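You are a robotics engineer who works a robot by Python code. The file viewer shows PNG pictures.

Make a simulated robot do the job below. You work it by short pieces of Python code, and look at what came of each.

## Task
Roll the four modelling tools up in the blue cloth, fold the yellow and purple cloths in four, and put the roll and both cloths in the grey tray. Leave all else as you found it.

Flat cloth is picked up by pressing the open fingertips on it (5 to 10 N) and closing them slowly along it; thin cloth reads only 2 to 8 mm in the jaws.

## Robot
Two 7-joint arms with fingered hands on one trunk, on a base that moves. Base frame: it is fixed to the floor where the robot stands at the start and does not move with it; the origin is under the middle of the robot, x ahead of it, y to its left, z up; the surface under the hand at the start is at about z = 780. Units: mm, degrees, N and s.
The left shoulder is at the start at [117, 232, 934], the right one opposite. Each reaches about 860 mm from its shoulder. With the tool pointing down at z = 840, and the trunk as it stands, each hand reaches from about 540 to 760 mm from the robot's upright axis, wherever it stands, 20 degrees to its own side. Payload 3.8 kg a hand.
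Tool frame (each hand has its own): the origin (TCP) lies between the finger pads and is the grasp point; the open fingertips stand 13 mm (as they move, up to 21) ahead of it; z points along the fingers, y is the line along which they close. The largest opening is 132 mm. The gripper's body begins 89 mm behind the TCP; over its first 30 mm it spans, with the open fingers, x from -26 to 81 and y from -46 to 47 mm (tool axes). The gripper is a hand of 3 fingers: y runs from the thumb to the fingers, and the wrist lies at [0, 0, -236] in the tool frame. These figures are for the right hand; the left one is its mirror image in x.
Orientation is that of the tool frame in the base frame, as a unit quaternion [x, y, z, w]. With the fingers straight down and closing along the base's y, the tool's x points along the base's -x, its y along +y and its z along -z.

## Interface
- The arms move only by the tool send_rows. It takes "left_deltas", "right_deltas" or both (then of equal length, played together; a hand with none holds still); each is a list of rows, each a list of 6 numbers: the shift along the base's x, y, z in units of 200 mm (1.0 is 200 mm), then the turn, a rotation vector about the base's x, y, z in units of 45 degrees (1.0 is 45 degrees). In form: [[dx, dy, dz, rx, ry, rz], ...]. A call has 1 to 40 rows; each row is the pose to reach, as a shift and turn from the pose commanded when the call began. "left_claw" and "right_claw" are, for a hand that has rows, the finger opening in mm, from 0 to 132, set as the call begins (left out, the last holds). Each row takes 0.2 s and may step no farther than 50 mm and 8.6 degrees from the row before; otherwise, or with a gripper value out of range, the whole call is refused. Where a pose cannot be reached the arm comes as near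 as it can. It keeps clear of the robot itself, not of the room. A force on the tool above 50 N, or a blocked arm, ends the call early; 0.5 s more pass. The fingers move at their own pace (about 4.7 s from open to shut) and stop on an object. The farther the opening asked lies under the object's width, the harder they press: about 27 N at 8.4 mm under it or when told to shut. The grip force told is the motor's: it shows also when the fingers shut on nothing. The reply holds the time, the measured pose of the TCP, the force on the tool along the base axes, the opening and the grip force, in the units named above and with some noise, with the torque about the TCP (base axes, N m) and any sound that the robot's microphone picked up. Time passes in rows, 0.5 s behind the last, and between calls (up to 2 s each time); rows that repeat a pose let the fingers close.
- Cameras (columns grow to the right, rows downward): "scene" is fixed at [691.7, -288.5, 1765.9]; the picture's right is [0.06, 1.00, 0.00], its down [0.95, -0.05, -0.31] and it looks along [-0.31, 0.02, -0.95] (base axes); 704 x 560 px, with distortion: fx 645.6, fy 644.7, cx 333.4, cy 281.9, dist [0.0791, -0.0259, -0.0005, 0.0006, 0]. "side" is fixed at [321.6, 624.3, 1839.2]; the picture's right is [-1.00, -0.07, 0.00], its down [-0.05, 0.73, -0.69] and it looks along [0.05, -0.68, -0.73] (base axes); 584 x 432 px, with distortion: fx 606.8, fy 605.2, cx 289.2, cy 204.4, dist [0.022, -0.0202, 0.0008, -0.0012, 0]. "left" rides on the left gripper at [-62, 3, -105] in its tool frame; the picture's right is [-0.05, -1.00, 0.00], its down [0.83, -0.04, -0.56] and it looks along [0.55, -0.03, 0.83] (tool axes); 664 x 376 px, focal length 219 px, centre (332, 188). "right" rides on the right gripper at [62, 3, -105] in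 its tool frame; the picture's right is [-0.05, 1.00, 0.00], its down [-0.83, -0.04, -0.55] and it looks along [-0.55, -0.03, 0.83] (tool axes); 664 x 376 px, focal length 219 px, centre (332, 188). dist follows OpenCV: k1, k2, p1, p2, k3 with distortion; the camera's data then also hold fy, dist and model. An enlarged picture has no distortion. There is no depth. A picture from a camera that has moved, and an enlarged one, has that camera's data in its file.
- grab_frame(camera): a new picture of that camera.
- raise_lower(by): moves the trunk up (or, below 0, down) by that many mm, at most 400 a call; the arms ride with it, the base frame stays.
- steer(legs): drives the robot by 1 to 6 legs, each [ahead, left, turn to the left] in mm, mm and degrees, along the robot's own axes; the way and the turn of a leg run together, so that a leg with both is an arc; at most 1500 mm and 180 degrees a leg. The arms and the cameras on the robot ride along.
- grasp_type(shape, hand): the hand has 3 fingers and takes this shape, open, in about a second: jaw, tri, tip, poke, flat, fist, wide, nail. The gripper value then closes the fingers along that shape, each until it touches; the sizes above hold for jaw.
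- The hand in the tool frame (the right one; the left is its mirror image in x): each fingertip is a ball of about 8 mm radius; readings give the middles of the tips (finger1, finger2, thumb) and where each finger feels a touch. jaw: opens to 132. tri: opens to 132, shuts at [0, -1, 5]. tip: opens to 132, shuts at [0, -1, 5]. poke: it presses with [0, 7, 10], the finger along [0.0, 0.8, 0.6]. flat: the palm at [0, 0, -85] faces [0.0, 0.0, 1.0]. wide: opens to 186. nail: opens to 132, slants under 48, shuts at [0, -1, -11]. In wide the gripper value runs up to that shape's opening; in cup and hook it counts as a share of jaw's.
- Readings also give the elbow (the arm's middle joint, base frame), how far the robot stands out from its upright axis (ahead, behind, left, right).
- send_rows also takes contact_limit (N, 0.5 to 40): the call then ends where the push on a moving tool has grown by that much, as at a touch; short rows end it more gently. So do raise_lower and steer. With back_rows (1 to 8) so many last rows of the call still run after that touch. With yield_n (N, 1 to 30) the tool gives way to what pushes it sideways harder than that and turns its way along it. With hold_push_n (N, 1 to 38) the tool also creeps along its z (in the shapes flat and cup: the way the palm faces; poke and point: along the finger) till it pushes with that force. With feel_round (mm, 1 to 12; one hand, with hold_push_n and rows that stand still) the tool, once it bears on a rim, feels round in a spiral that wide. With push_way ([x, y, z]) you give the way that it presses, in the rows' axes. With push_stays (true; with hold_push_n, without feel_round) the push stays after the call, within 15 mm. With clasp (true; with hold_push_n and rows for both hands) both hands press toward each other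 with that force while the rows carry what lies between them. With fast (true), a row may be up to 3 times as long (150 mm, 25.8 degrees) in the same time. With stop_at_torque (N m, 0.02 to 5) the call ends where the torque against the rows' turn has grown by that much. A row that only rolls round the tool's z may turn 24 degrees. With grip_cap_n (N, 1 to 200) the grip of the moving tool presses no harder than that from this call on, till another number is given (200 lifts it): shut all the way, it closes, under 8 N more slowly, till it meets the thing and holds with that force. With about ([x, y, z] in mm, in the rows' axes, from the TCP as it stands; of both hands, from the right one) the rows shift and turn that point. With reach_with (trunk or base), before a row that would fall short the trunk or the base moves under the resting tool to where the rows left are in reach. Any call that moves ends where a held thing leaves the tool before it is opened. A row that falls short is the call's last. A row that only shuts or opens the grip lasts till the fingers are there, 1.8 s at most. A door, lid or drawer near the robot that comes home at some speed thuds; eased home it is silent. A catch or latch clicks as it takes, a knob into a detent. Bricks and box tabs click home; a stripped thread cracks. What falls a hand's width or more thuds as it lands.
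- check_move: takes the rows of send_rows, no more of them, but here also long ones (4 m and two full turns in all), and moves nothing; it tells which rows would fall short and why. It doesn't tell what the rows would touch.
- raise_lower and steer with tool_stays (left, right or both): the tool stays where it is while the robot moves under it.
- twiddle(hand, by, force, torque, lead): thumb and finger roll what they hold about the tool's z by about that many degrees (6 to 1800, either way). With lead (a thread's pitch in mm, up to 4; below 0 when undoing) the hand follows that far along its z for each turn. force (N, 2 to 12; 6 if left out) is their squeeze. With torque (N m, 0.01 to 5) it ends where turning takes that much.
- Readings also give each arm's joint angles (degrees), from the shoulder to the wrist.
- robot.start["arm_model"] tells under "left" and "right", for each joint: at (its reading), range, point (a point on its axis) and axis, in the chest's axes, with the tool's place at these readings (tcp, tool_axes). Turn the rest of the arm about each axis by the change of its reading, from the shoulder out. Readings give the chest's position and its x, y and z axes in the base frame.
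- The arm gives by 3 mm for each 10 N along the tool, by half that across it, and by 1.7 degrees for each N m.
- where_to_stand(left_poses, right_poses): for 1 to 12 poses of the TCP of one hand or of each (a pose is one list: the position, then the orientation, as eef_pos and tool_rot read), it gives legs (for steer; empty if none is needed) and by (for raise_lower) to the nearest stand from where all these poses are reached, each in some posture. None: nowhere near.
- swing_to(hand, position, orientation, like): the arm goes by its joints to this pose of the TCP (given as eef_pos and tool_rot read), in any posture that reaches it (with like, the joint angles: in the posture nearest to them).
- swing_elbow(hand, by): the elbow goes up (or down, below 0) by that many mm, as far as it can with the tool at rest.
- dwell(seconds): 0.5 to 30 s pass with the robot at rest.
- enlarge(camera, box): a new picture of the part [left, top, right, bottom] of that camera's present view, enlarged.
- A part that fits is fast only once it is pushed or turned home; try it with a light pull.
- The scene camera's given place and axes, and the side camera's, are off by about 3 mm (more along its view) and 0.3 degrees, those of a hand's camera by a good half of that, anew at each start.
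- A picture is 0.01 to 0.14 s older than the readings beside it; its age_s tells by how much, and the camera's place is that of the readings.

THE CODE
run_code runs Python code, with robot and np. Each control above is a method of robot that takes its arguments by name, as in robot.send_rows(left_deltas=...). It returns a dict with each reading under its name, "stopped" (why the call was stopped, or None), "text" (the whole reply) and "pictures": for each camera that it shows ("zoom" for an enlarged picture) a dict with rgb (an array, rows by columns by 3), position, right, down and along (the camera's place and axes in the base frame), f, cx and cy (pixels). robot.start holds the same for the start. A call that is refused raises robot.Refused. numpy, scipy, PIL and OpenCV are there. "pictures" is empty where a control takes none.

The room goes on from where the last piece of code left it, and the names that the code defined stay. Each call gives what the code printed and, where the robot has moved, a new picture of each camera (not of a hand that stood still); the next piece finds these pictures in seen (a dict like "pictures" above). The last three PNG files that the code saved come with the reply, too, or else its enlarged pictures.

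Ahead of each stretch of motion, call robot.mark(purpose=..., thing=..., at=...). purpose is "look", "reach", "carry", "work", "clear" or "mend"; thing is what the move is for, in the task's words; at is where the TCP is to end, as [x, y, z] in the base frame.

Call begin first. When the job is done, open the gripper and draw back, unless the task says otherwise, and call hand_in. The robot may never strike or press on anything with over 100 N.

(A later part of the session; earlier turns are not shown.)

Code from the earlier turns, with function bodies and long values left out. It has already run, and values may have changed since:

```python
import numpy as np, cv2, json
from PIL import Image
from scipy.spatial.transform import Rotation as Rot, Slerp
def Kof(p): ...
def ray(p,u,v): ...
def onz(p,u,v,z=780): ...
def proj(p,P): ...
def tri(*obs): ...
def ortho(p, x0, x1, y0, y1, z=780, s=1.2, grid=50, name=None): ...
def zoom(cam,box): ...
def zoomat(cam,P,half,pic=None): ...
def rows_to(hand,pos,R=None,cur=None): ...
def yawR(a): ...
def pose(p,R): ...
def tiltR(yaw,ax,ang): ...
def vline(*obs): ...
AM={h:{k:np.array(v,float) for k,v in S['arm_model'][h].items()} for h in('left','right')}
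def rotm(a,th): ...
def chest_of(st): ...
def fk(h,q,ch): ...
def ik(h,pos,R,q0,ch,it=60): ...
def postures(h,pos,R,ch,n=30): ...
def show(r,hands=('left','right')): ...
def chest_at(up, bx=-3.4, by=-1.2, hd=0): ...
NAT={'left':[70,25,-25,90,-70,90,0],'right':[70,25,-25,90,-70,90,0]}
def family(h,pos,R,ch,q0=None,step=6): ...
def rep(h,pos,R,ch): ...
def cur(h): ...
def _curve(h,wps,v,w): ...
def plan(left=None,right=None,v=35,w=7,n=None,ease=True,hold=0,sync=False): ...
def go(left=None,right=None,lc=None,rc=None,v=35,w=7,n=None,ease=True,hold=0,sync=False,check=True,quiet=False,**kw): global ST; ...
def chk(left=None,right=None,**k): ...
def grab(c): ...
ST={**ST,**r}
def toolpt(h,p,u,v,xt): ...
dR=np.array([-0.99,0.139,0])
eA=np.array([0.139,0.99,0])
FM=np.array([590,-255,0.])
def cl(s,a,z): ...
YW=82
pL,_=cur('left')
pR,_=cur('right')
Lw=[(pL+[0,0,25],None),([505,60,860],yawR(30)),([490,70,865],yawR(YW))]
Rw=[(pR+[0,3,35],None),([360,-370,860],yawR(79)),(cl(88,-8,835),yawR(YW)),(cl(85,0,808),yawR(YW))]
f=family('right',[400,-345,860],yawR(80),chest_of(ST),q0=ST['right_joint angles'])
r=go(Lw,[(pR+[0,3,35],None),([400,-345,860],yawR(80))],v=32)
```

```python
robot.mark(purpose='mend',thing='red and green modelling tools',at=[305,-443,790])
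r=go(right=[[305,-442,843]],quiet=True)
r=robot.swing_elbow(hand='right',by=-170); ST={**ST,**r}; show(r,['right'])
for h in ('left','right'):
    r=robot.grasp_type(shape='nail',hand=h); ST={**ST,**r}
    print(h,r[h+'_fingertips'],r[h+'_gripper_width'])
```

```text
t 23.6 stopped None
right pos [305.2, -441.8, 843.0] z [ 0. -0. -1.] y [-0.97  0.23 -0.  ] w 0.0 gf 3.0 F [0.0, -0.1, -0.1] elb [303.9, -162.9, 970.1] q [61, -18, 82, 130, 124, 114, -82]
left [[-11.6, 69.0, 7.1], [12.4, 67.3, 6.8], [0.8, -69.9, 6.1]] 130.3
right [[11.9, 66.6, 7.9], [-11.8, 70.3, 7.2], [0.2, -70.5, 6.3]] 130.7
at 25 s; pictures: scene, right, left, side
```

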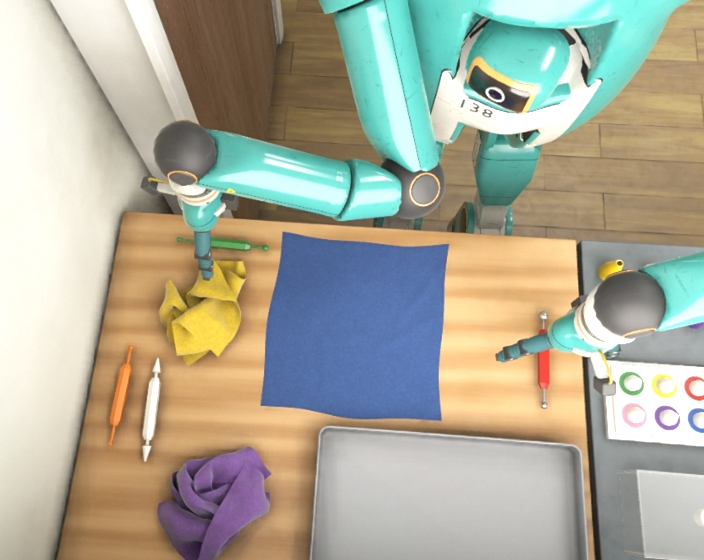

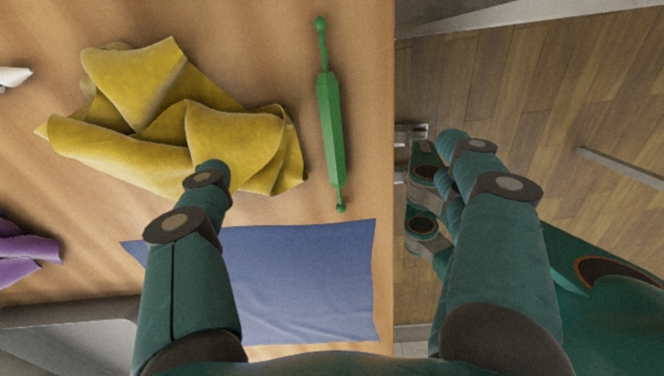

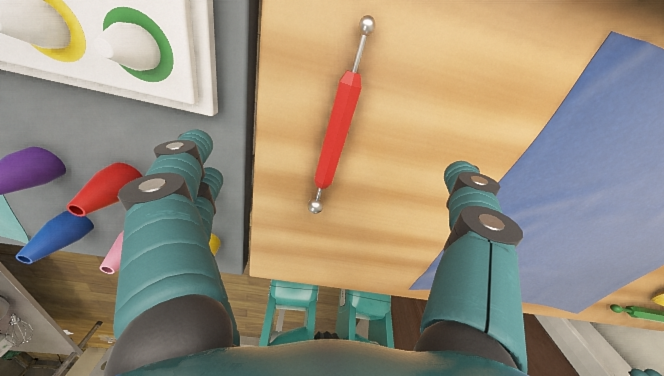

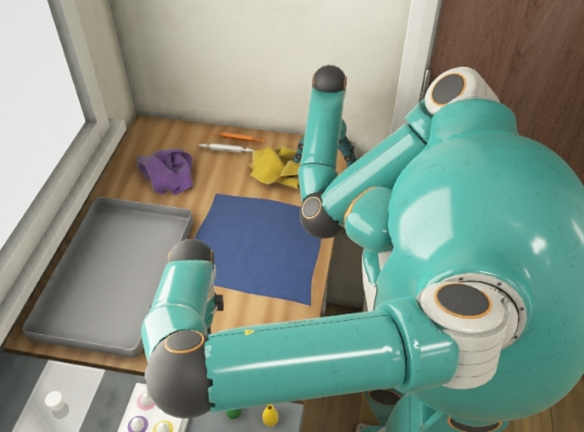

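```python
pl=seen['left'];pr=seen['right']
def axis(p,a,b,z=785.5):
    A=onz(p,*a,z);B=onz(p,*b,z);d=B-A;return (A+B)/2,np.degrees(np.arctan2(d[1],d[0])),np.linalg.norm(d)
rc_,ra,l=axis(pl,(316,207),(367,24));print(rc_,ra,l, axis(pl,(323,187),(351,72)))
gc_,ga,l=axis(pr,(320,23),(341,208));print(gc_,ga,l, axis(pr,(325,72),(338,188)))
gc_=axis(pr,(325,72),(338,188))[0]
r=go(left=[([rc_[0],rc_[1],815],yawR(ra))],right=[([gc_[0],gc_[1],835],yawR(ga))],lc=26,rc=26,n=12,hold=6)
print(r['left_fingertips'],r['right_fingertips'])
```

```text
[518.58191489  40.71865647 785.5       ] -8.536501255766591 138.2042807299543 (array([517.22351655,  41.14034819, 785.5       ]), np.float64(-6.749702661091891), np.float64(89.70425788305108))
[ 303.52535342 -443.64527105  785.5       ] 80.26489008896871 141.47083393093016 (array([ 304.2842457 , -442.22897617,  785.5       ]), np.float64(80.09254899901069), np.float64(92.45221658757256))
t 29.2 stopped None
left pos [518.7, 40.9, 815.1] z [ 0.  0. -1.] y [0.15 0.99 0.  ] w 25.9 gf 0.0 F [-0.3, 0.1, 0.0] elb [459.9, 297.0, 1193.9] q [94, 45, -101, 102, -93, 62, -15]
right pos [304.6, -442.5, 834.9] z [ 0. -0. -1.] y [-0.98  0.18 -0.  ] w 25.9 gf 0.1 F [-0.2, -0.1, -0.1] elb [347.3, -147.9, 1035.2] q [78, -18, 103, 129, 117, 99, -93]
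  >> ["left joints allow a turn about the tool's z of: [150.0, -190.0]", "right joints allow a turn about the tool's z of: [280.0, -80.0]", 'stops so far: 1']
[[-11.2, 20.3, -10.8], [11.5, 21.2, -11.3], [-0.1, -21.6, -11.7]] [[12.2, 20.6, -11.1], [-12.1, 21.0, -10.9], [-0.4, -23.3, -11.7]]
at 29 s; pictures: scene, right, left, side
```

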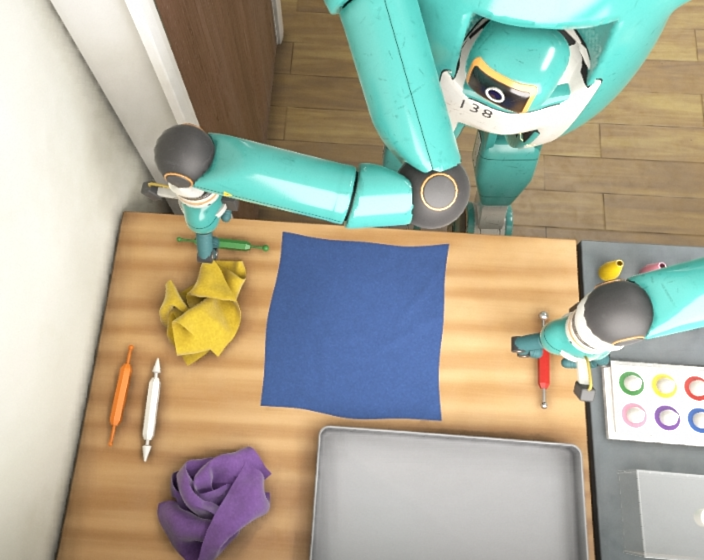

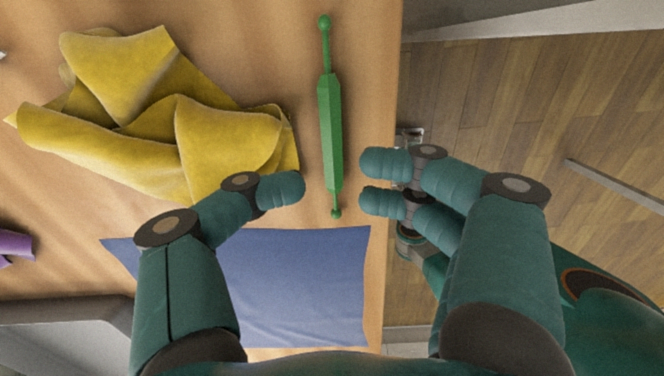

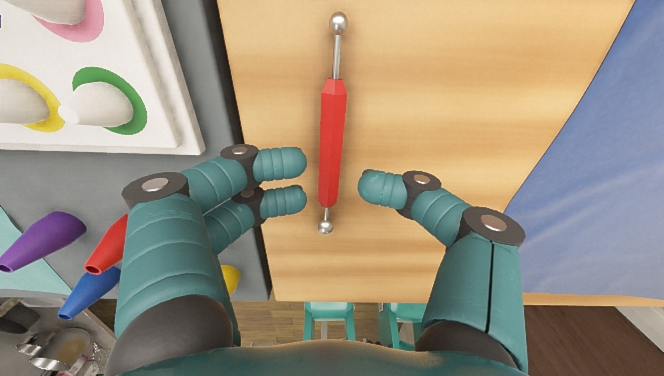

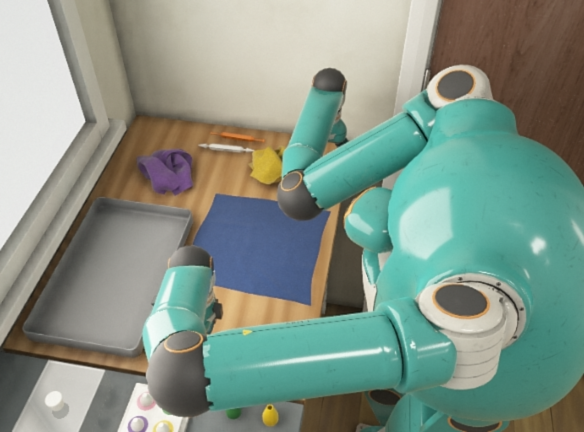

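```python
r=go(left=[[518,41,780]],right=[[303,-442.3,780]],v=20,quiet=True)
r=go(left=[cur('left')[0]],right=[cur('right')[0]],n=7,hold_push_n=3,check=False)
print(r['left_fingertips'],r['right_fingertips'])
r=go(left=[cur('left')[0]],right=[cur('right')[0]],n=9,hold_push_n=3,lc=0,rc=0,grip_cap_n=5,check=False)
print(r['left_fingertips'],r['right_fingertips'],r.get('left_touch'),r.get('right_touch'))
```

```text
t 32.1 stopped None
left pos [518.2, 41.1, 774.2] z [ 0.  0. -1.] y [0.15 0.99 0.  ] w 26.3 gf 0.1 F [-0.4, 0.4, 3.6] elb [461.2, 289.0, 1167.0] q [90, 42, -102, 98, -96, 59, -15]
right pos [302.9, -442.0, 773.7] z [ 0. -0. -1.] y [-0.99  0.17 -0.  ] w 26.3 gf 0.0 F [0.3, -0.3, 4.4] elb [338.0, -145.2, 1021.1] q [76, -19, 111, 124, 125, 91, -92]
  >> ["left joints allow a turn about the tool's z of: [150.0, -190.0]", "right joints allow a turn about the tool's z of: [280.0, -90.0]", 'stops so far: 1']
[[-11.2, 20.3, -10.8], [11.5, 21.2, -11.3], [-0.1, -21.6, -11.7]] [[12.2, 20.6, -11.1], [-12.1, 21.0, -10.9], [0.0, -22.9, -12.3]]
t 34.8 stopped None
left pos [518.2, 41.5, 774.0] z [ 0.  0. -1.] y [0.15 0.99 0.  ] w 13.7 gf 5.0 F [-0.2, 0.7, 2.9] elb [461.2, 289.0, 1167.0] q [90, 42, -102, 98, -96, 59, -15]
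right pos [302.8, -442.0, 773.5] z [ 0. -0. -1.] y [-0.99  0.17 -0.  ] w 13.3 gf 4.9 F [0.3, -0.2, 2.8] elb [338.0, -145.2, 1021.1] q [76, -19, 111, 124, 125, 91, -92]
  >> ["left joints allow a turn about the tool's z of: [150.0, -190.0]", "right joints allow a turn about the tool's z of: [280.0, -90.0]", 'stops so far: 1']
[[-12.0, 13.7, -11.4], [11.4, 14.3, -10.8], [-0.6, -17.6, -12.2]] [[11.7, 13.0, -11.5], [-11.8, 13.7, -10.7], [0.2, -16.8, -11.9]] [[-11.0, 8.9, -8.3], [12.0, 10.0, -8.4], [0.3, -10.3, -10.5]] [[11.2, 8.9, -7.7], [-12.5, 8.3, -9.7], [1.3, -10.8, -9.2]]
at 35 s; pictures: scene, right, left, side
```

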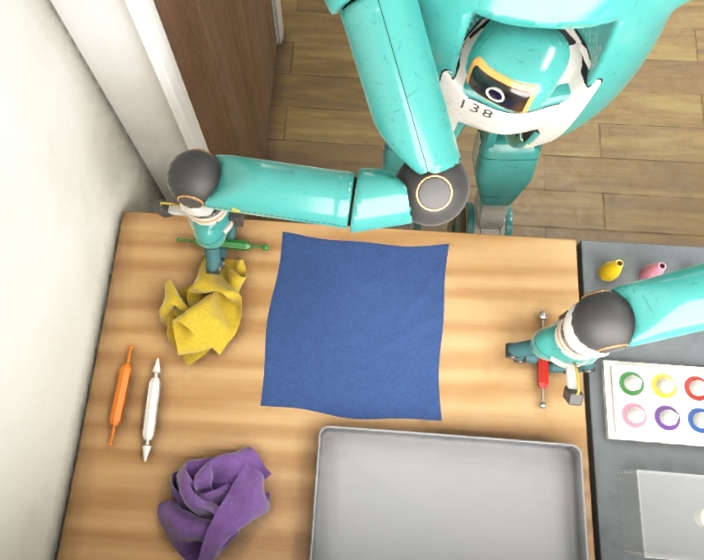

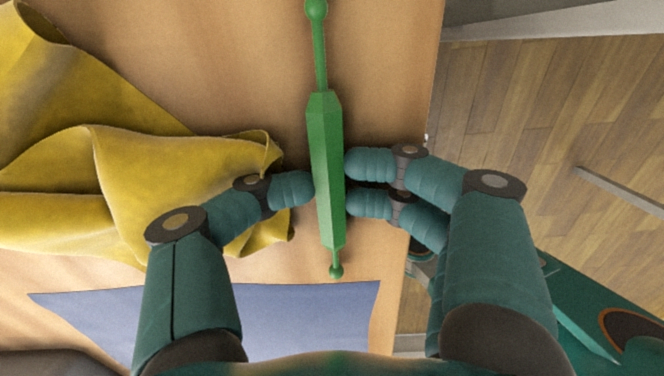

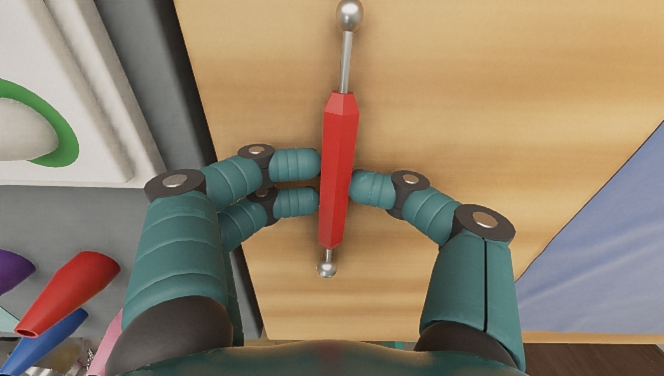

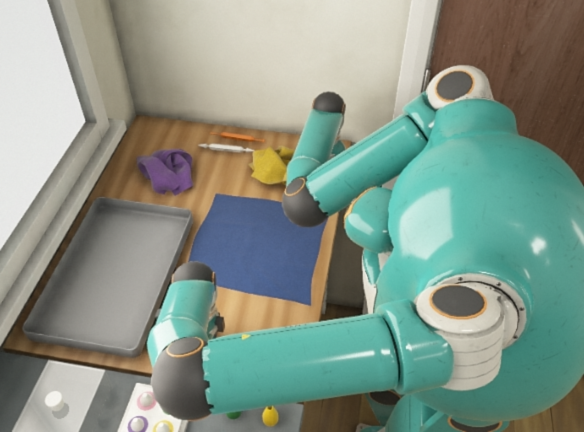

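```python
robot.mark(purpose='carry',thing='green and red modelling tools',at=cl(85,0,778).tolist())
pL,_=cur('left');pR,_=cur('right')
r=go(left=[pL+[0,0,32]],right=[pR+[0,0,32]],n=5)
print(r['left_fingertips'],r['right_fingertips'],r.get('left_touch'),r.get('right_touch'))
```

```text
t 36.3 stopped None
left pos [518.3, 41.0, 805.2] z [ 0.  0. -1.] y [0.15 0.99 0.  ] w 13.3 gf 4.9 F [-0.2, -0.3, -0.3] elb [461.1, 296.1, 1186.0] q [93, 45, -101, 101, -94, 61, -15]
right pos [302.7, -441.7, 804.6] z [ 0. -0. -1.] y [-0.99  0.17 -0.  ] w 13.0 gf 5.5 F [-0.1, 0.0, -0.6] elb [345.0, -146.1, 1033.0] q [78, -18, 108, 127, 121, 94, -93]
  >> ["left joints allow a turn about the tool's z of: [150.0, -190.0]", "right joints allow a turn about the tool's z of: [280.0, -90.0]", 'stops so far: 1']
[[-12.0, 13.7, -11.1], [11.4, 14.3, -10.8], [-0.6, -17.6, -12.2]] [[11.7, 13.0, -11.5], [-11.8, 13.7, -10.7], [0.2, -16.8, -11.9]] [[-10.7, 7.0, -11.4], [12.2, 6.3, -11.0], [-0.2, -10.4, -10.0]] [[10.9, 7.2, -9.7], [-11.2, 7.2, -11.0], [0.0, -10.0, -9.5]]
at 36 s; pictures: scene, right, left, side
```

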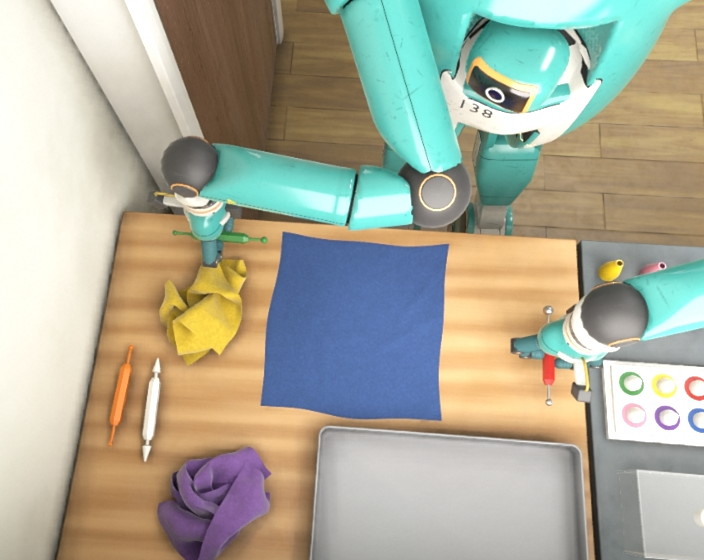

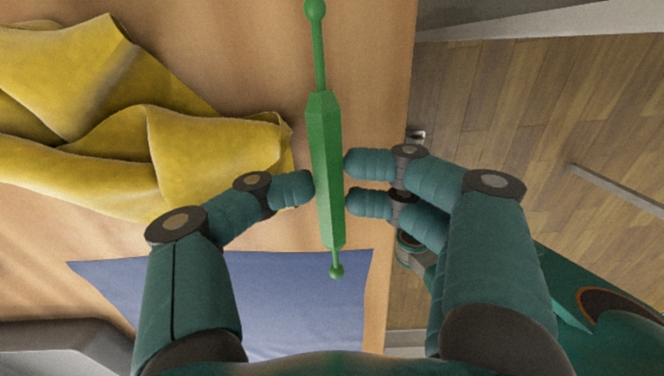

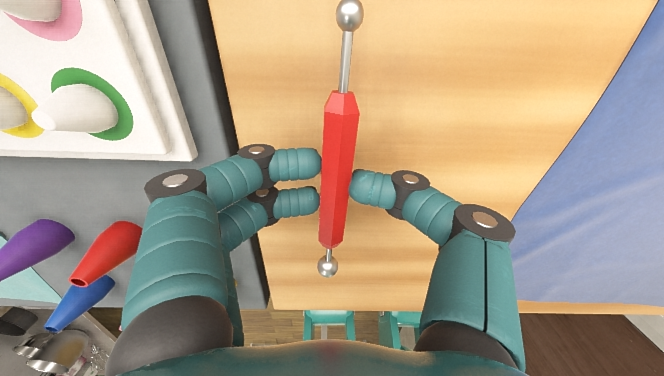

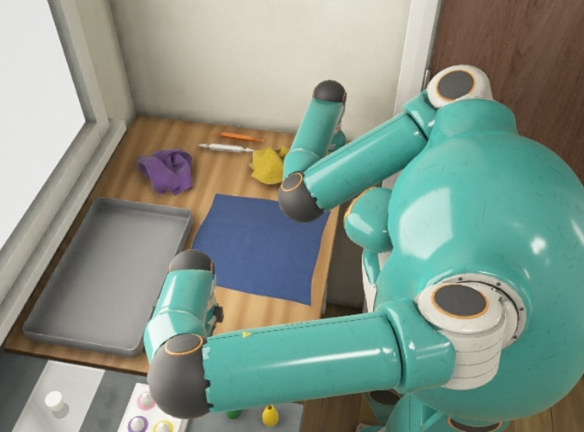

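```python
pL,_=cur('left');pR,_=cur('right')
Lw=[([510,55,845],yawR(30)),([490,70,850],yawR(YW))]
Rw=[([312,-425,840],None),([380,-345,845],yawR(81)),(cl(88,-8,820),yawR(YW)),(cl(85,0,795),yawR(YW))]
chk(Lw,Rw)
chk(Lw,Rw+[(cl(85,0,776),yawR(YW))])
def family(h,pos,R,ch,q0=None,step=10):
    q,e,el=ik(h,pos,R,q0 if q0 is not None else NAT[h],ch)
    if e>5e-3: return None
    res=[(q,el)];lo,hi=AM[h]['range'].T
    for sg in (1,-1):
        qq=q.copy();prev=None
        for _ in range(45):
            p,Rc,pts,axs=fk(h,qq,ch);J=np.vstack([np.cross(axs,p-pts).T/200,axs.T]);n=np.linalg.svd(J)[2][-1]
            n=n*sg*np.sign(n[2]) if prev is None else n*np.sign(n@prev);prev=n
            q1=qq+n*step
            if (q1<lo+1).any() or (q1>hi-1).any():break
            q2,e,el=ik(h,pos,R,q1,ch,it=8)
            if e>5e-3:break
            qq=q2;res.append((qq,el))
    return sorted(res,key=lambda o:o[0][2])
f=family('right',cl(85,0,795),yawR(YW),chest_of(ST),q0=ST['right_joint angles'])
for q,el in f[::3]: print(q.round(),el.round())
```

```text
right hand would fall short: row 12, 13, 14 (row 12: joint 2, 3 at its end (1 is at the shoulder); short by 10.0 mm and 0.0 degrees; another posture of the arm reaches the last pose; with reach_with the robot looks for a place from which the rows are in reach)
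right hand would fall short: row 12, 13, 14 (row 12: joint 2, 3 at its end (1 is at the shoulder); short by 20.0 mm and 0.0 degrees; another posture of the arm reaches the last pose; with reach_with the robot looks for a place from which the rows are in reach)
Traceback (most recent call last):
  File "code24", line 23, in <module>
    for q,el in f[::3]: print(q.round(),el.round())
                ~^^^^^
TypeError: 'NoneType' object is not subscriptable
at 36 s; pictures: scene, side
```

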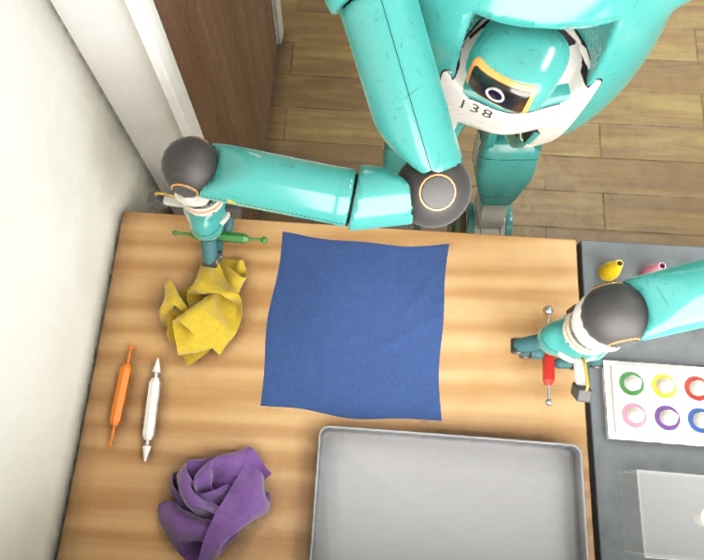

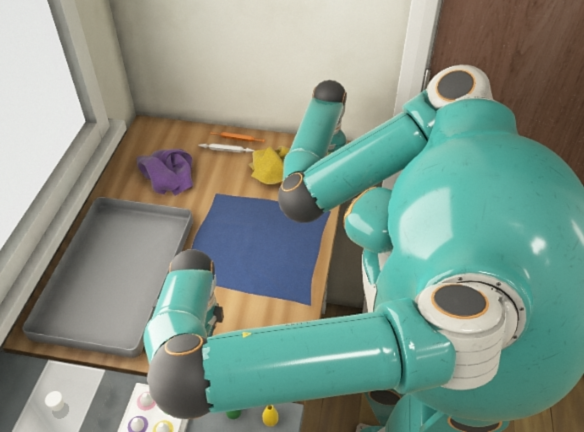

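```python
ch=chest_of(ST)
for P in ([440,-420,845],[480,-380,830],[500,-420,830]):
    f=family('right',P,yawR(YW),ch,q0=ST['right_joint angles']);print(P)
    for q,el in f[::3]+f[-1:]: print('  ',q.round(),el.round())
for P in (cl(85,0,778),cl(115,0,790)):
    f=family('right',P,yawR(YW),ch,q0=[50,20,-30,90,180-200,100,0]);print(P)
    if f:
        for q,el in f[::3]+f[-1:]: print('  ',q.round(),el.round())
```

```text
[440, -420, 845]
   [ 64. -17.  70. 107. 126. 112. -61.] [ 319. -164.  984.]
   [ 78. -19.  89. 107. 115. 100. -69.] [ 347. -139. 1040.]
   [ 93. -17. 109. 107. 106.  87. -74.] [ 370. -130. 1105.]
   [107. -10. 127. 107.  98.  72. -77.] [ 386. -141. 1176.]
   [118.   0. 144. 106.  87.  56. -78.] [ 392. -176. 1247.]
   [118.   0. 144. 106.  87.  56. -78.] [ 392. -176. 1247.]
[480, -380, 830]
   [ 96. -21. 111. 101. 105.  83. -64.] [ 362. -109. 1110.]
   [108. -14. 131. 100.  96.  69. -67.] [ 378. -121. 1176.]
   [115.  -7. 143. 100.  88.  59. -67.] [ 386. -141. 1220.]
[500, -420, 830]
   [ 62. -11.  62.  92. 133. 111. -48.] [ 323. -195.  979.]
   [ 75. -15.  82.  92. 120. 100. -56.] [ 349. -165. 1028.]
   [ 88. -15. 102.  92. 109.  88. -62.] [ 371. -151. 1085.]
   [101. -10. 121.  92.  97.  75. -65.] [ 388. -155. 1149.]
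   [111.  -1. 140.  92.  85.  60. -65.] [ 396. -180. 1212.]
   [114.   3. 145.  92.  80.  55. -64.] [ 397. -192. 1231.]
[ 505.85  -243.185  778.   ]
   [ 114.   35. -143.   95.  -59.   28.   53.] [ 381. -333. 1271.]
   [ 105.   43. -128.   95.  -77.   39.   62.] [ 368. -382. 1241.]
   [  93.   50. -109.   95.  -89.   53.   64.] [ 349. -424. 1194.]
   [ 79.  52. -89.  96. -99.  66.  63.] [ 326. -448. 1138.]
   [  65.   49.  -69.   95. -109.   80.   59.] [ 302. -453. 1077.]
   [  53.   42.  -49.   95. -120.   93.   53.] [ 278. -437. 1015.]
   [  44.   32.  -32.   94. -134.  105.   44.] [ 257. -399.  959.]
   [  39.   20.  -19.   94. -149.  113.   33.] [ 242. -349.  922.]
   [  39.   20.  -19.   94. -149.  113.   33.] [ 242. -349.  922.]
[ 476.15  -239.015  790.   ]
   [ 117.   37. -143.  103.  -68.   26.   64.] [ 374. -339. 1289.]
   [ 107.   47. -127.  103.  -84.   40.   70.] [ 360. -395. 1253.]
   [  94.   53. -108.  104.  -94.   54.   70.] [ 339. -438. 1202.]
   [  79.   55.  -88.  104. -102.   68.   68.] [ 315. -462. 1144.]
   [  64.   52.  -68.  104. -110.   81.   64.] [ 291. -467. 1081.]
   [  51.   45.  -49.  103. -120.   95.   58.] [ 265. -451. 1016.]
   [  42.   34.  -33.  103. -132.  107.   49.] [ 242. -412.  957.]
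   [  39.   30.  -28.  103. -137.  111.   45.] [ 236. -394.  940.]
at 36 s; pictures: none, as the robot has not moved
```

```python
def lean(yaw,wx=0,wy=0):
    # wrist leaned toward +x by wx and toward +y by wy degrees
    return Rot.from_rotvec(np.radians([-wy,wx,0]))*yawR(yaw)
def leanc(yaw,f=0,l=0):
    # in the cloth's axes: f: wrist toward the far side, l: wrist to the left
    return Rot.from_rotvec(np.radians(f*eA+l*dR))*yawR(yaw)
print(leanc(YW,10,0).apply([0,0,-1]).round(2),leanc(YW,0,10).apply([0,0,-1]).round(2))
for s,a,f,l in [(100,0,10,0),(100,-5,12,-2),(100,-5,15,-2),(85,0,12,0),(100,-8,12,-3),(107,-8,10,-3)]:
    print(s,a,f,l,end=' ');chk(None,[([312,-425,840],None),([380,-345,845],yawR(81)),(cl(s,a-8,820),leanc(YW,f,l)),(cl(s,a,790),leanc(YW,f,l))])
for s,a in[(115,0),(115,-8)]:
    chk([([500,0,845],yawR(30)),(cl(s,a+20,825),yawR(YW)),(cl(s,a,777),yawR(YW))],[[312,-440,850]])
```

```text
[ 0.17 -0.02  0.98] [0.02 0.17 0.98]
100 0 10 0 every row is in reach
100 -5 12 -2 every row is in reach
100 -5 15 -2 every row is in reach
85 0 12 0 every row is in reach
100 -8 12 -3 every row is in reach
107 -8 10 -3 every row is in reach
every row is in reach
every row is in reach
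at 36 s; pictures: scene, side
```

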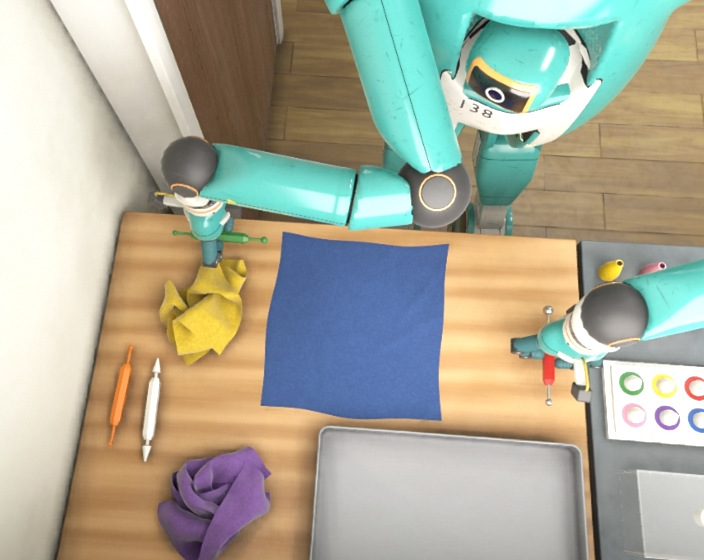

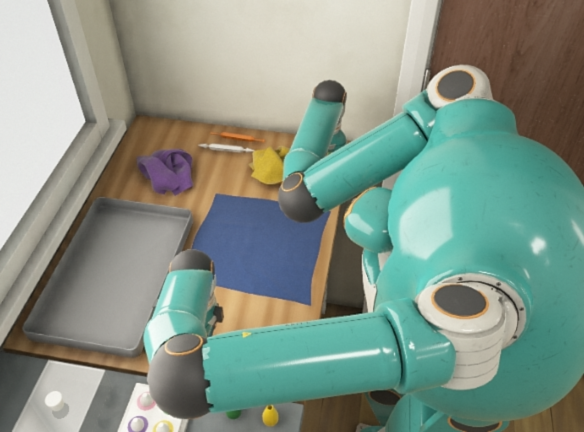

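```python
robot.mark(purpose='carry',thing='red modelling tool',at=cl(114,0,777).tolist())
r=go([([505,-20,840],yawR(28)),(cl(114,25,825),yawR(YW-6)),(cl(114,0,792),yawR(YW))],[[312,-440,850]],v=32)
pl=seen['left']
ortho(pl,280,660,-450,-60,z=779.5,s=2,grid=20,name='a.png');
```

```text
t 39.8 stopped None
left pos [476.6, -239.4, 791.3] z [ 0. -0. -1.] y [-0.99  0.14 -0.  ] w 13.3 gf 4.7 F [-0.3, -0.1, -0.5] elb [398.1, 33.0, 1128.1] q [96, -6, -94, 48, -85, 70, 72]
right pos [311.8, -440.4, 849.8] z [ 0. -0. -1.] y [-0.99  0.17 -0.  ] w 13.0 gf 4.5 F [-0.1, 0.0, -0.3] elb [363.1, -145.7, 1070.2] q [86, -16, 108, 129, 112, 95, -96]
  >> ["left joints allow a turn about the tool's z of: [240.0, -100.0]", "right joints allow a turn about the tool's z of: [280.0, -80.0]", 'stops so far: 1']
at 40 s; pictures: scene, right, left, side, a.png
```

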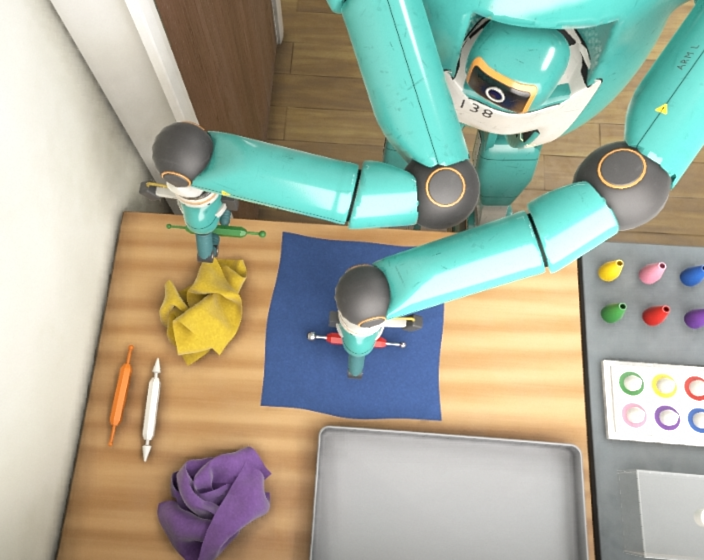

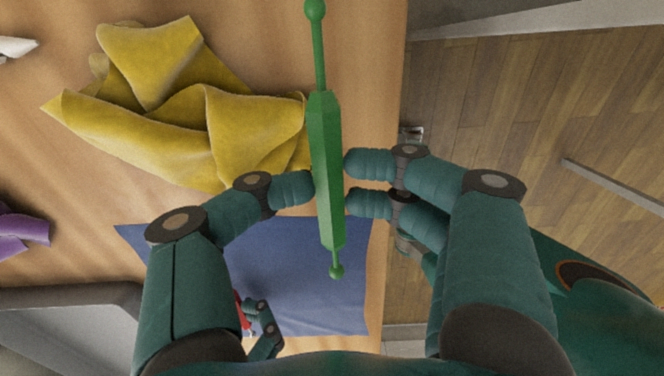

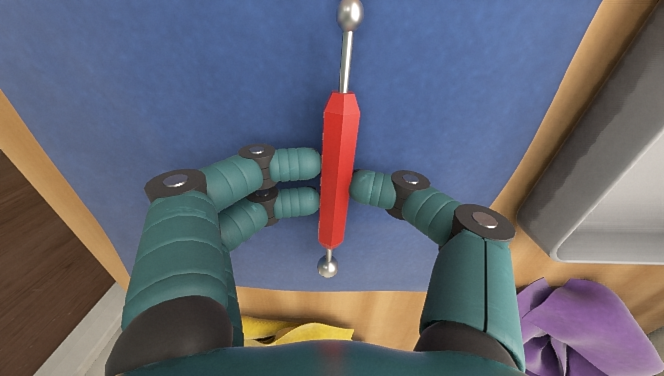

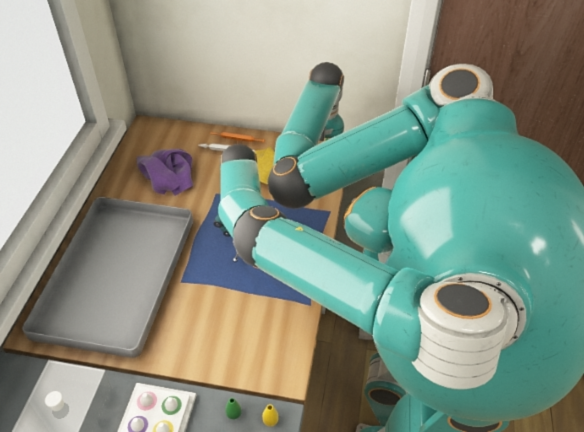

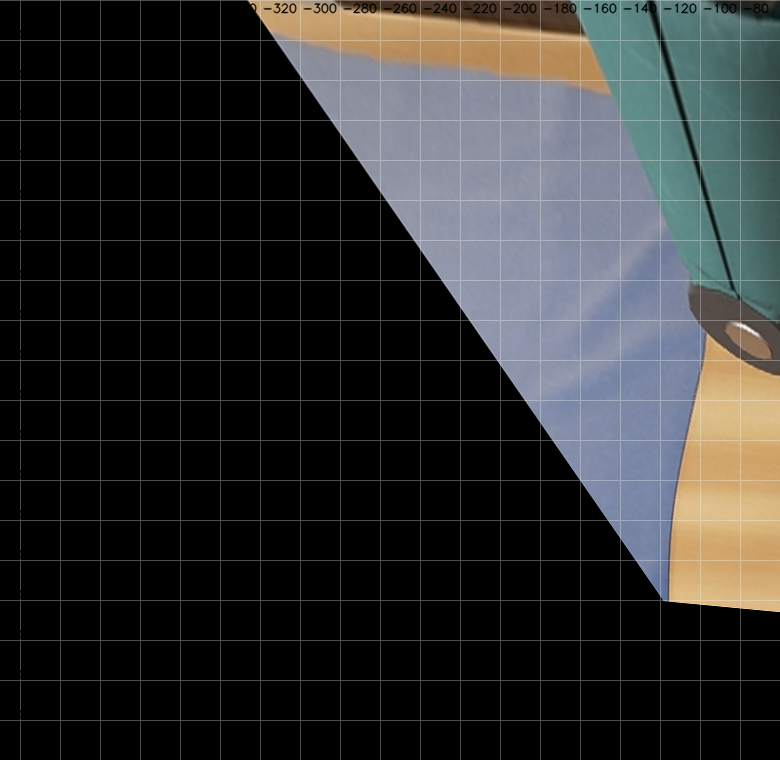

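```python
r=go([cl(114,0,773)],v=2.5,ease=False,contact_limit=1.5)
p,_=cur('left')
robot.mark(purpose='clear',thing='red modelling tool',at=[500,60,860])
r=go([p+[0,0,1]],lc=24,n=1,hold=2,quiet=True)
r=go([p+[0,0,30],[490,-120,850],[500,60,860]],v=38)
```

```text
t 42.1 stopped stopped in row 8 (left hand): the force on the tool changed by as much as was asked; the commanded pose now lies on the row's line, as far along as the tool got
left pos [477.0, -239.1, 775.2] z [ 0. -0. -1.] y [-0.99  0.14 -0.  ] w 13.3 gf 4.8 F [-0.4, -0.1, 0.7] elb [392.0, 28.0, 1116.0] q [94, -7, -95, 44, -85, 69, 70]
  >> ["left joints allow a turn about the tool's z of: [240.0, -100.0]", 'stops so far: 1', "stopped in row 8 (left hand): the force on the tool changed by as much as was asked; the commanded pose now lies on the row's line, as far along as the tool got"]
t 45.7 stopped None
left pos [499.4, 60.0, 860.1] z [ 0. -0. -1.] y [-0.99  0.14 -0.  ] w 23.4 gf 0.1 F [-0.1, -0.1, -0.1] elb [450.1, 327.0, 1222.1] q [97, 52, -98, 111, -91, 65, 78]
  >> ["left joints allow a turn about the tool's z of: [250.0, -90.0]", 'stops so far: 1']
at 46 s; pictures: scene, left, side
```

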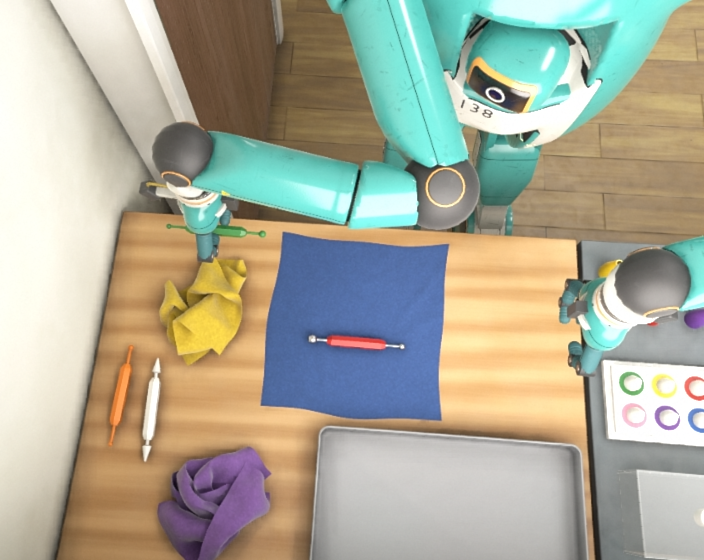

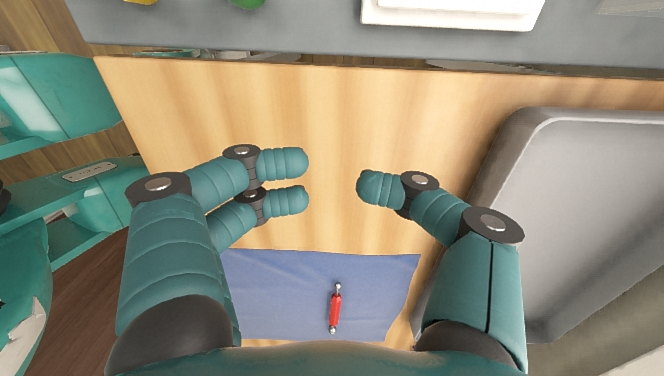

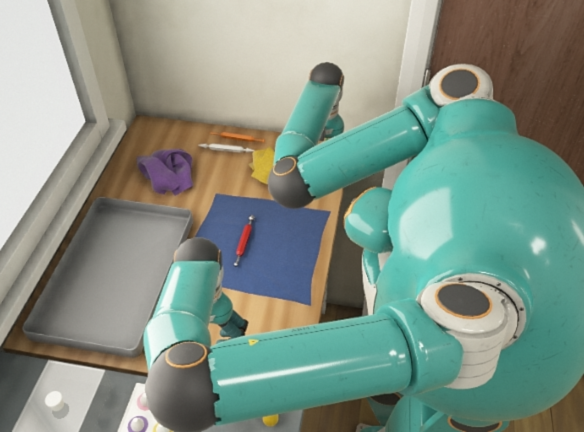

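```python
ROD=np.array([0,-1.5,-10.5])
def tcp_for(pt,R,off): return np.array(pt,float)-R.apply(off)
Rl=leanc(YW,10,0)
robot.mark(purpose='carry',thing='green modelling tool',at=tcp_for(cl(99,0,799),Rl,ROD).tolist())
r=go(None,[([390,-345,848],leanc(81,4)),(cl(100,-12,828),Rl),(tcp_for(cl(99,0,812),Rl,ROD),Rl)],v=32)
pr=r['pictures'].get('right') or grab('right')
def tocl(P): 
    q=np.array(P)-FM; return np.array([q@dR,q@eA,P[2]]).round(1)
zr=zoom('right',[180,0,520,300])
ps=grab('scene')
```

```text
t 48.2 stopped None
right pos [489.5, -240.2, 801.8] z [-0.17  0.02 -0.99] y [-0.98  0.14  0.17] w 13.0 gf 4.7 F [-0.1, 0.0, -0.2] elb [348.0, -63.1, 1186.9] q [116, -24, 144, 90, 82, 66, -40]
  >> ["right joints allow a turn about the tool's z of: [210.0, -130.0]", 'stops so far: 1']
at 48 s; pictures: scene, right, side, 108_zoom.png
```

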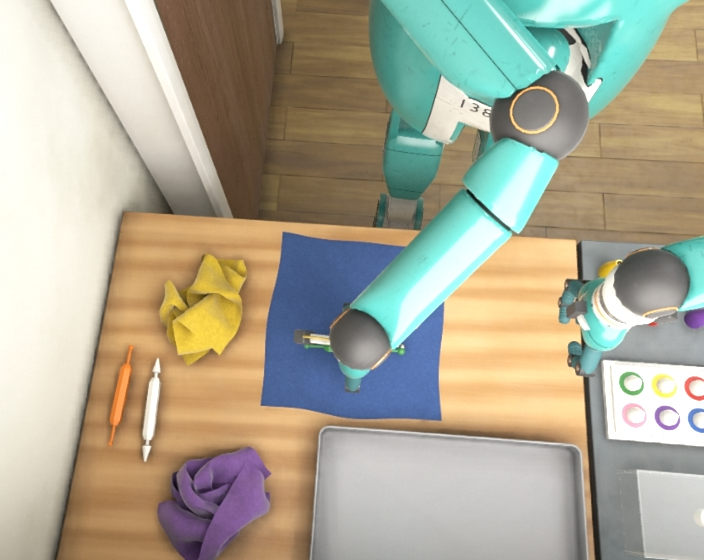

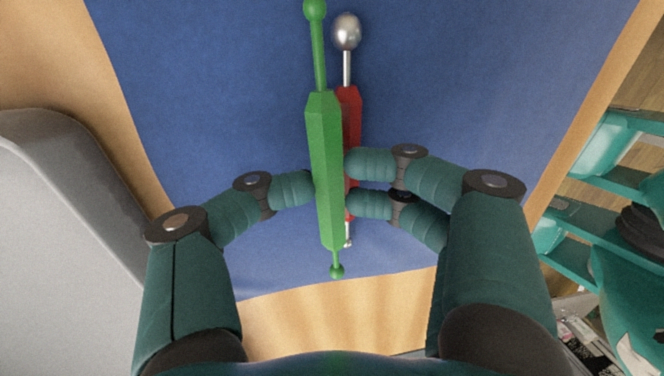

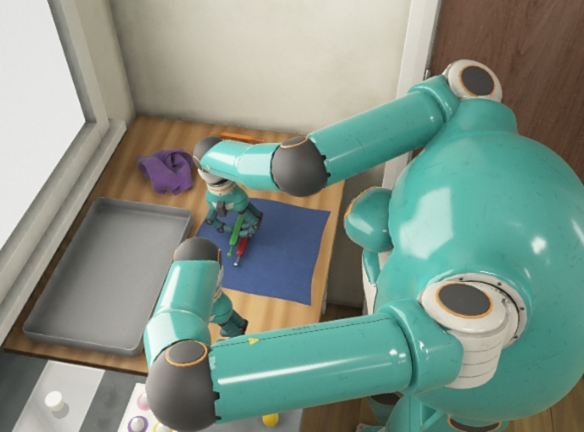

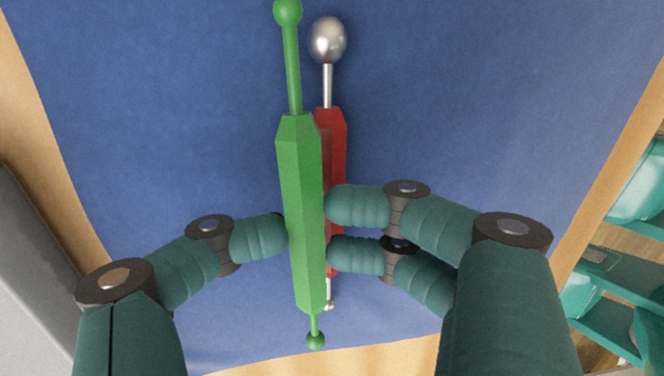

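```python
print('red',tocl(onz(zr,328,40,786)),tocl(onz(zr,330,305,786)))
print('green',tocl(onz(zr,288,11,812)),tocl(onz(zr,315,341,812)))
print('edges',tocl(onz(pr,130,155,779.5)),tocl(onz(pr,90,40,779.5)),tocl(onz(pr,600,70,779.5)),tocl(onz(pr,350,280,779.5)))
Image.fromarray(pr['rgb']).save('a.png')
chk(None,[(tcp_for(cl(99,0,797),Rl,ROD),Rl)])
```

```text
red [115.  -65.1 786. ] [114.6  74.9 786. ]
green [ 98.1 -71.2 812. ] [ 99.8  72.3 812. ]
edges [ -4.7 -16.1 779.5] [  6.4 -67.4 779.5] [281.4 -38.3 779.5] [117.2 135.3 779.5]
every row is in reach
at 48 s; pictures: scene, side, a.png
```

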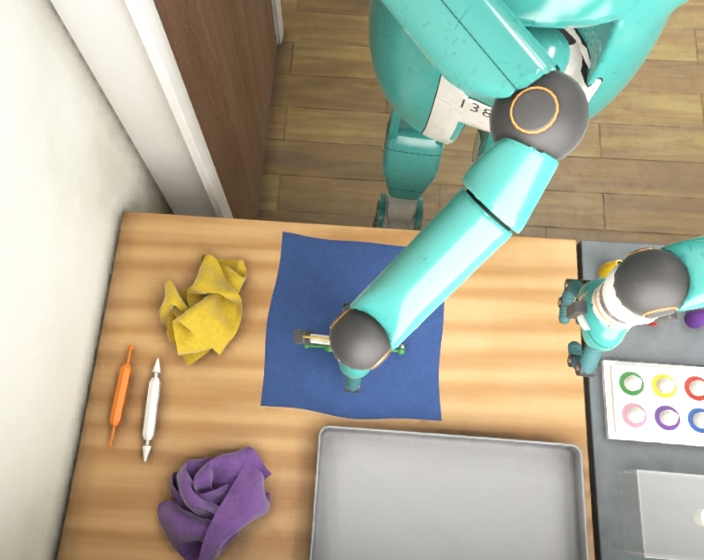

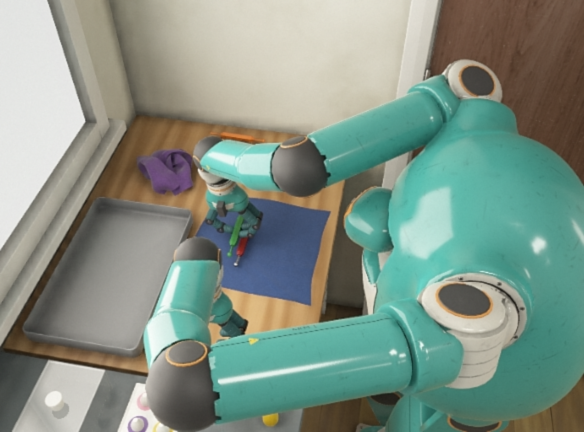

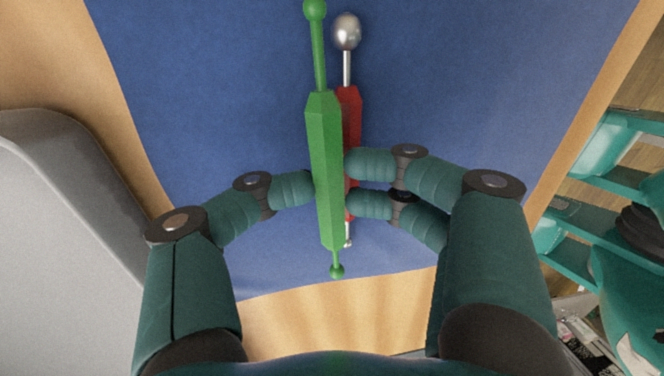

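```python
r=go(None,[(tcp_for(cl(99.5,2,799.5),Rl,ROD),Rl)],n=3,quiet=True)
robot.mark(purpose='clear',thing='green modelling tool',at=cl(99,0,820).tolist())
p,_=cur('right')
r=go(None,[p],rc=24,n=3,quiet=True)
robot.mark(purpose='reach',thing='white modelling tool',at=[562,-550,775])
W=[(p+[0,-5,30],None),([520,-400,855],leanc(45,4)),([558,-535,850],yawR(-5))]
chk(None,W)
r=go(None,W,v=38,w=8)
pr=grab('right')
print('thumb',toolpt('right',pr,290,188,0),toolpt('right',pr,240,180,10),toolpt('right',pr,166,222,11))
ortho(pr,420,720,-720,-440,z=785.5,s=2.5,grid=20,name='a.png');
```

```text
every row is in reach
t 53.9 stopped None
right pos [558.2, -535.7, 850.0] z [ 0.  0. -1.] y [0.09 1.   0.  ] w 22.3 gf 0.0 F [-0.3, 0.0, -0.1] elb [398.1, -294.0, 1159.9] q [96, 15, 122, 58, 86, 75, 33]
  >> ["right joints allow a turn about the tool's z of: [140.0, -210.0]", 'stops so far: 1']
thumb [  0.  -22.5 -10.3] [ 10.  -43.7 -16.8] [ 11.  -60.2 -46. ]
at 54 s; pictures: scene, right, side, a.png
```

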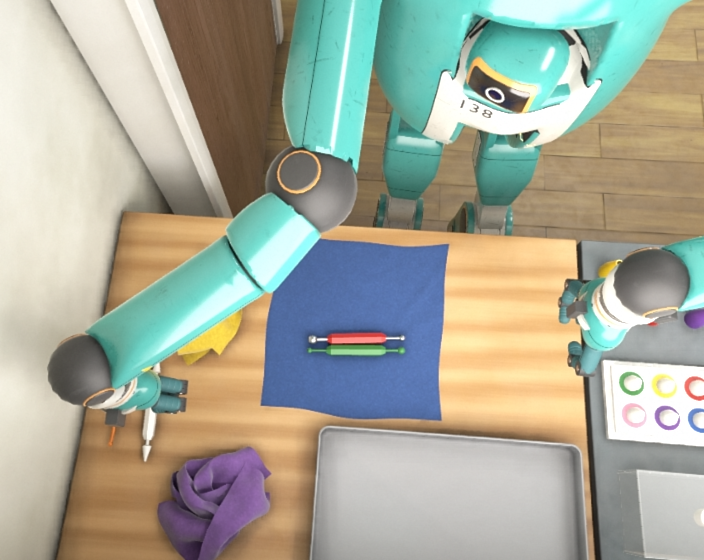

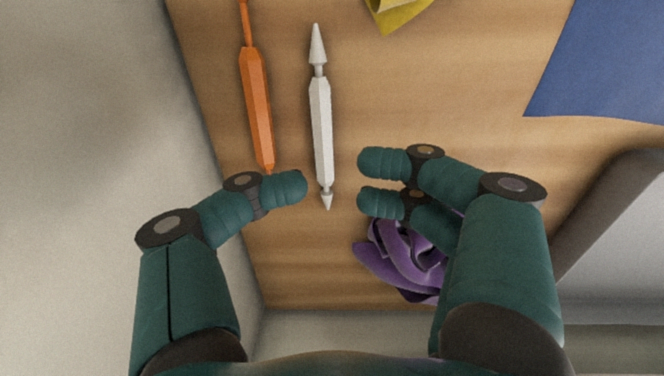

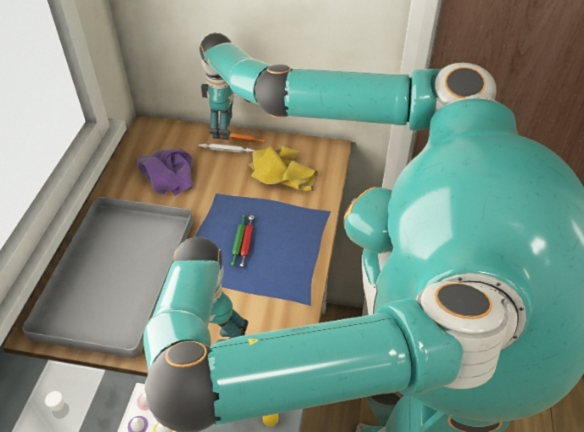

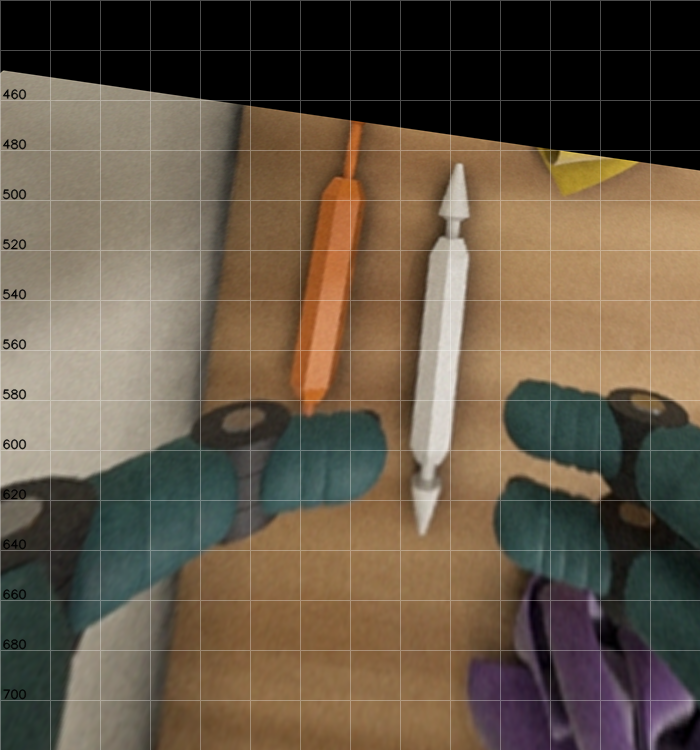

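```python
robot.mark(purpose='reach',thing='white modelling tool',at=[561,-526,775])
r=go(None,[([561,-530.5,812],yawR(-5.6))],rc=60,n=6,hold=1)
print(r['right_fingertips'])
```

```text
t 55.5 stopped None
right pos [561.2, -529.4, 811.6] z [ 0.  0. -1.] y [0.09 1.   0.  ] w 59.8 gf 0.0 F [0.0, 0.1, -0.3] elb [395.1, -297.0, 1137.1] q [92, 14, 123, 55, 88, 72, 35]
  >> ["right joints allow a turn about the tool's z of: [130.0, -210.0]", 'stops so far: 1']
[[11.8, 38.1, -2.9], [-12.8, 38.1, -3.8], [0.5, -38.6, -3.0]]
at 56 s; pictures: scene, right, side
```

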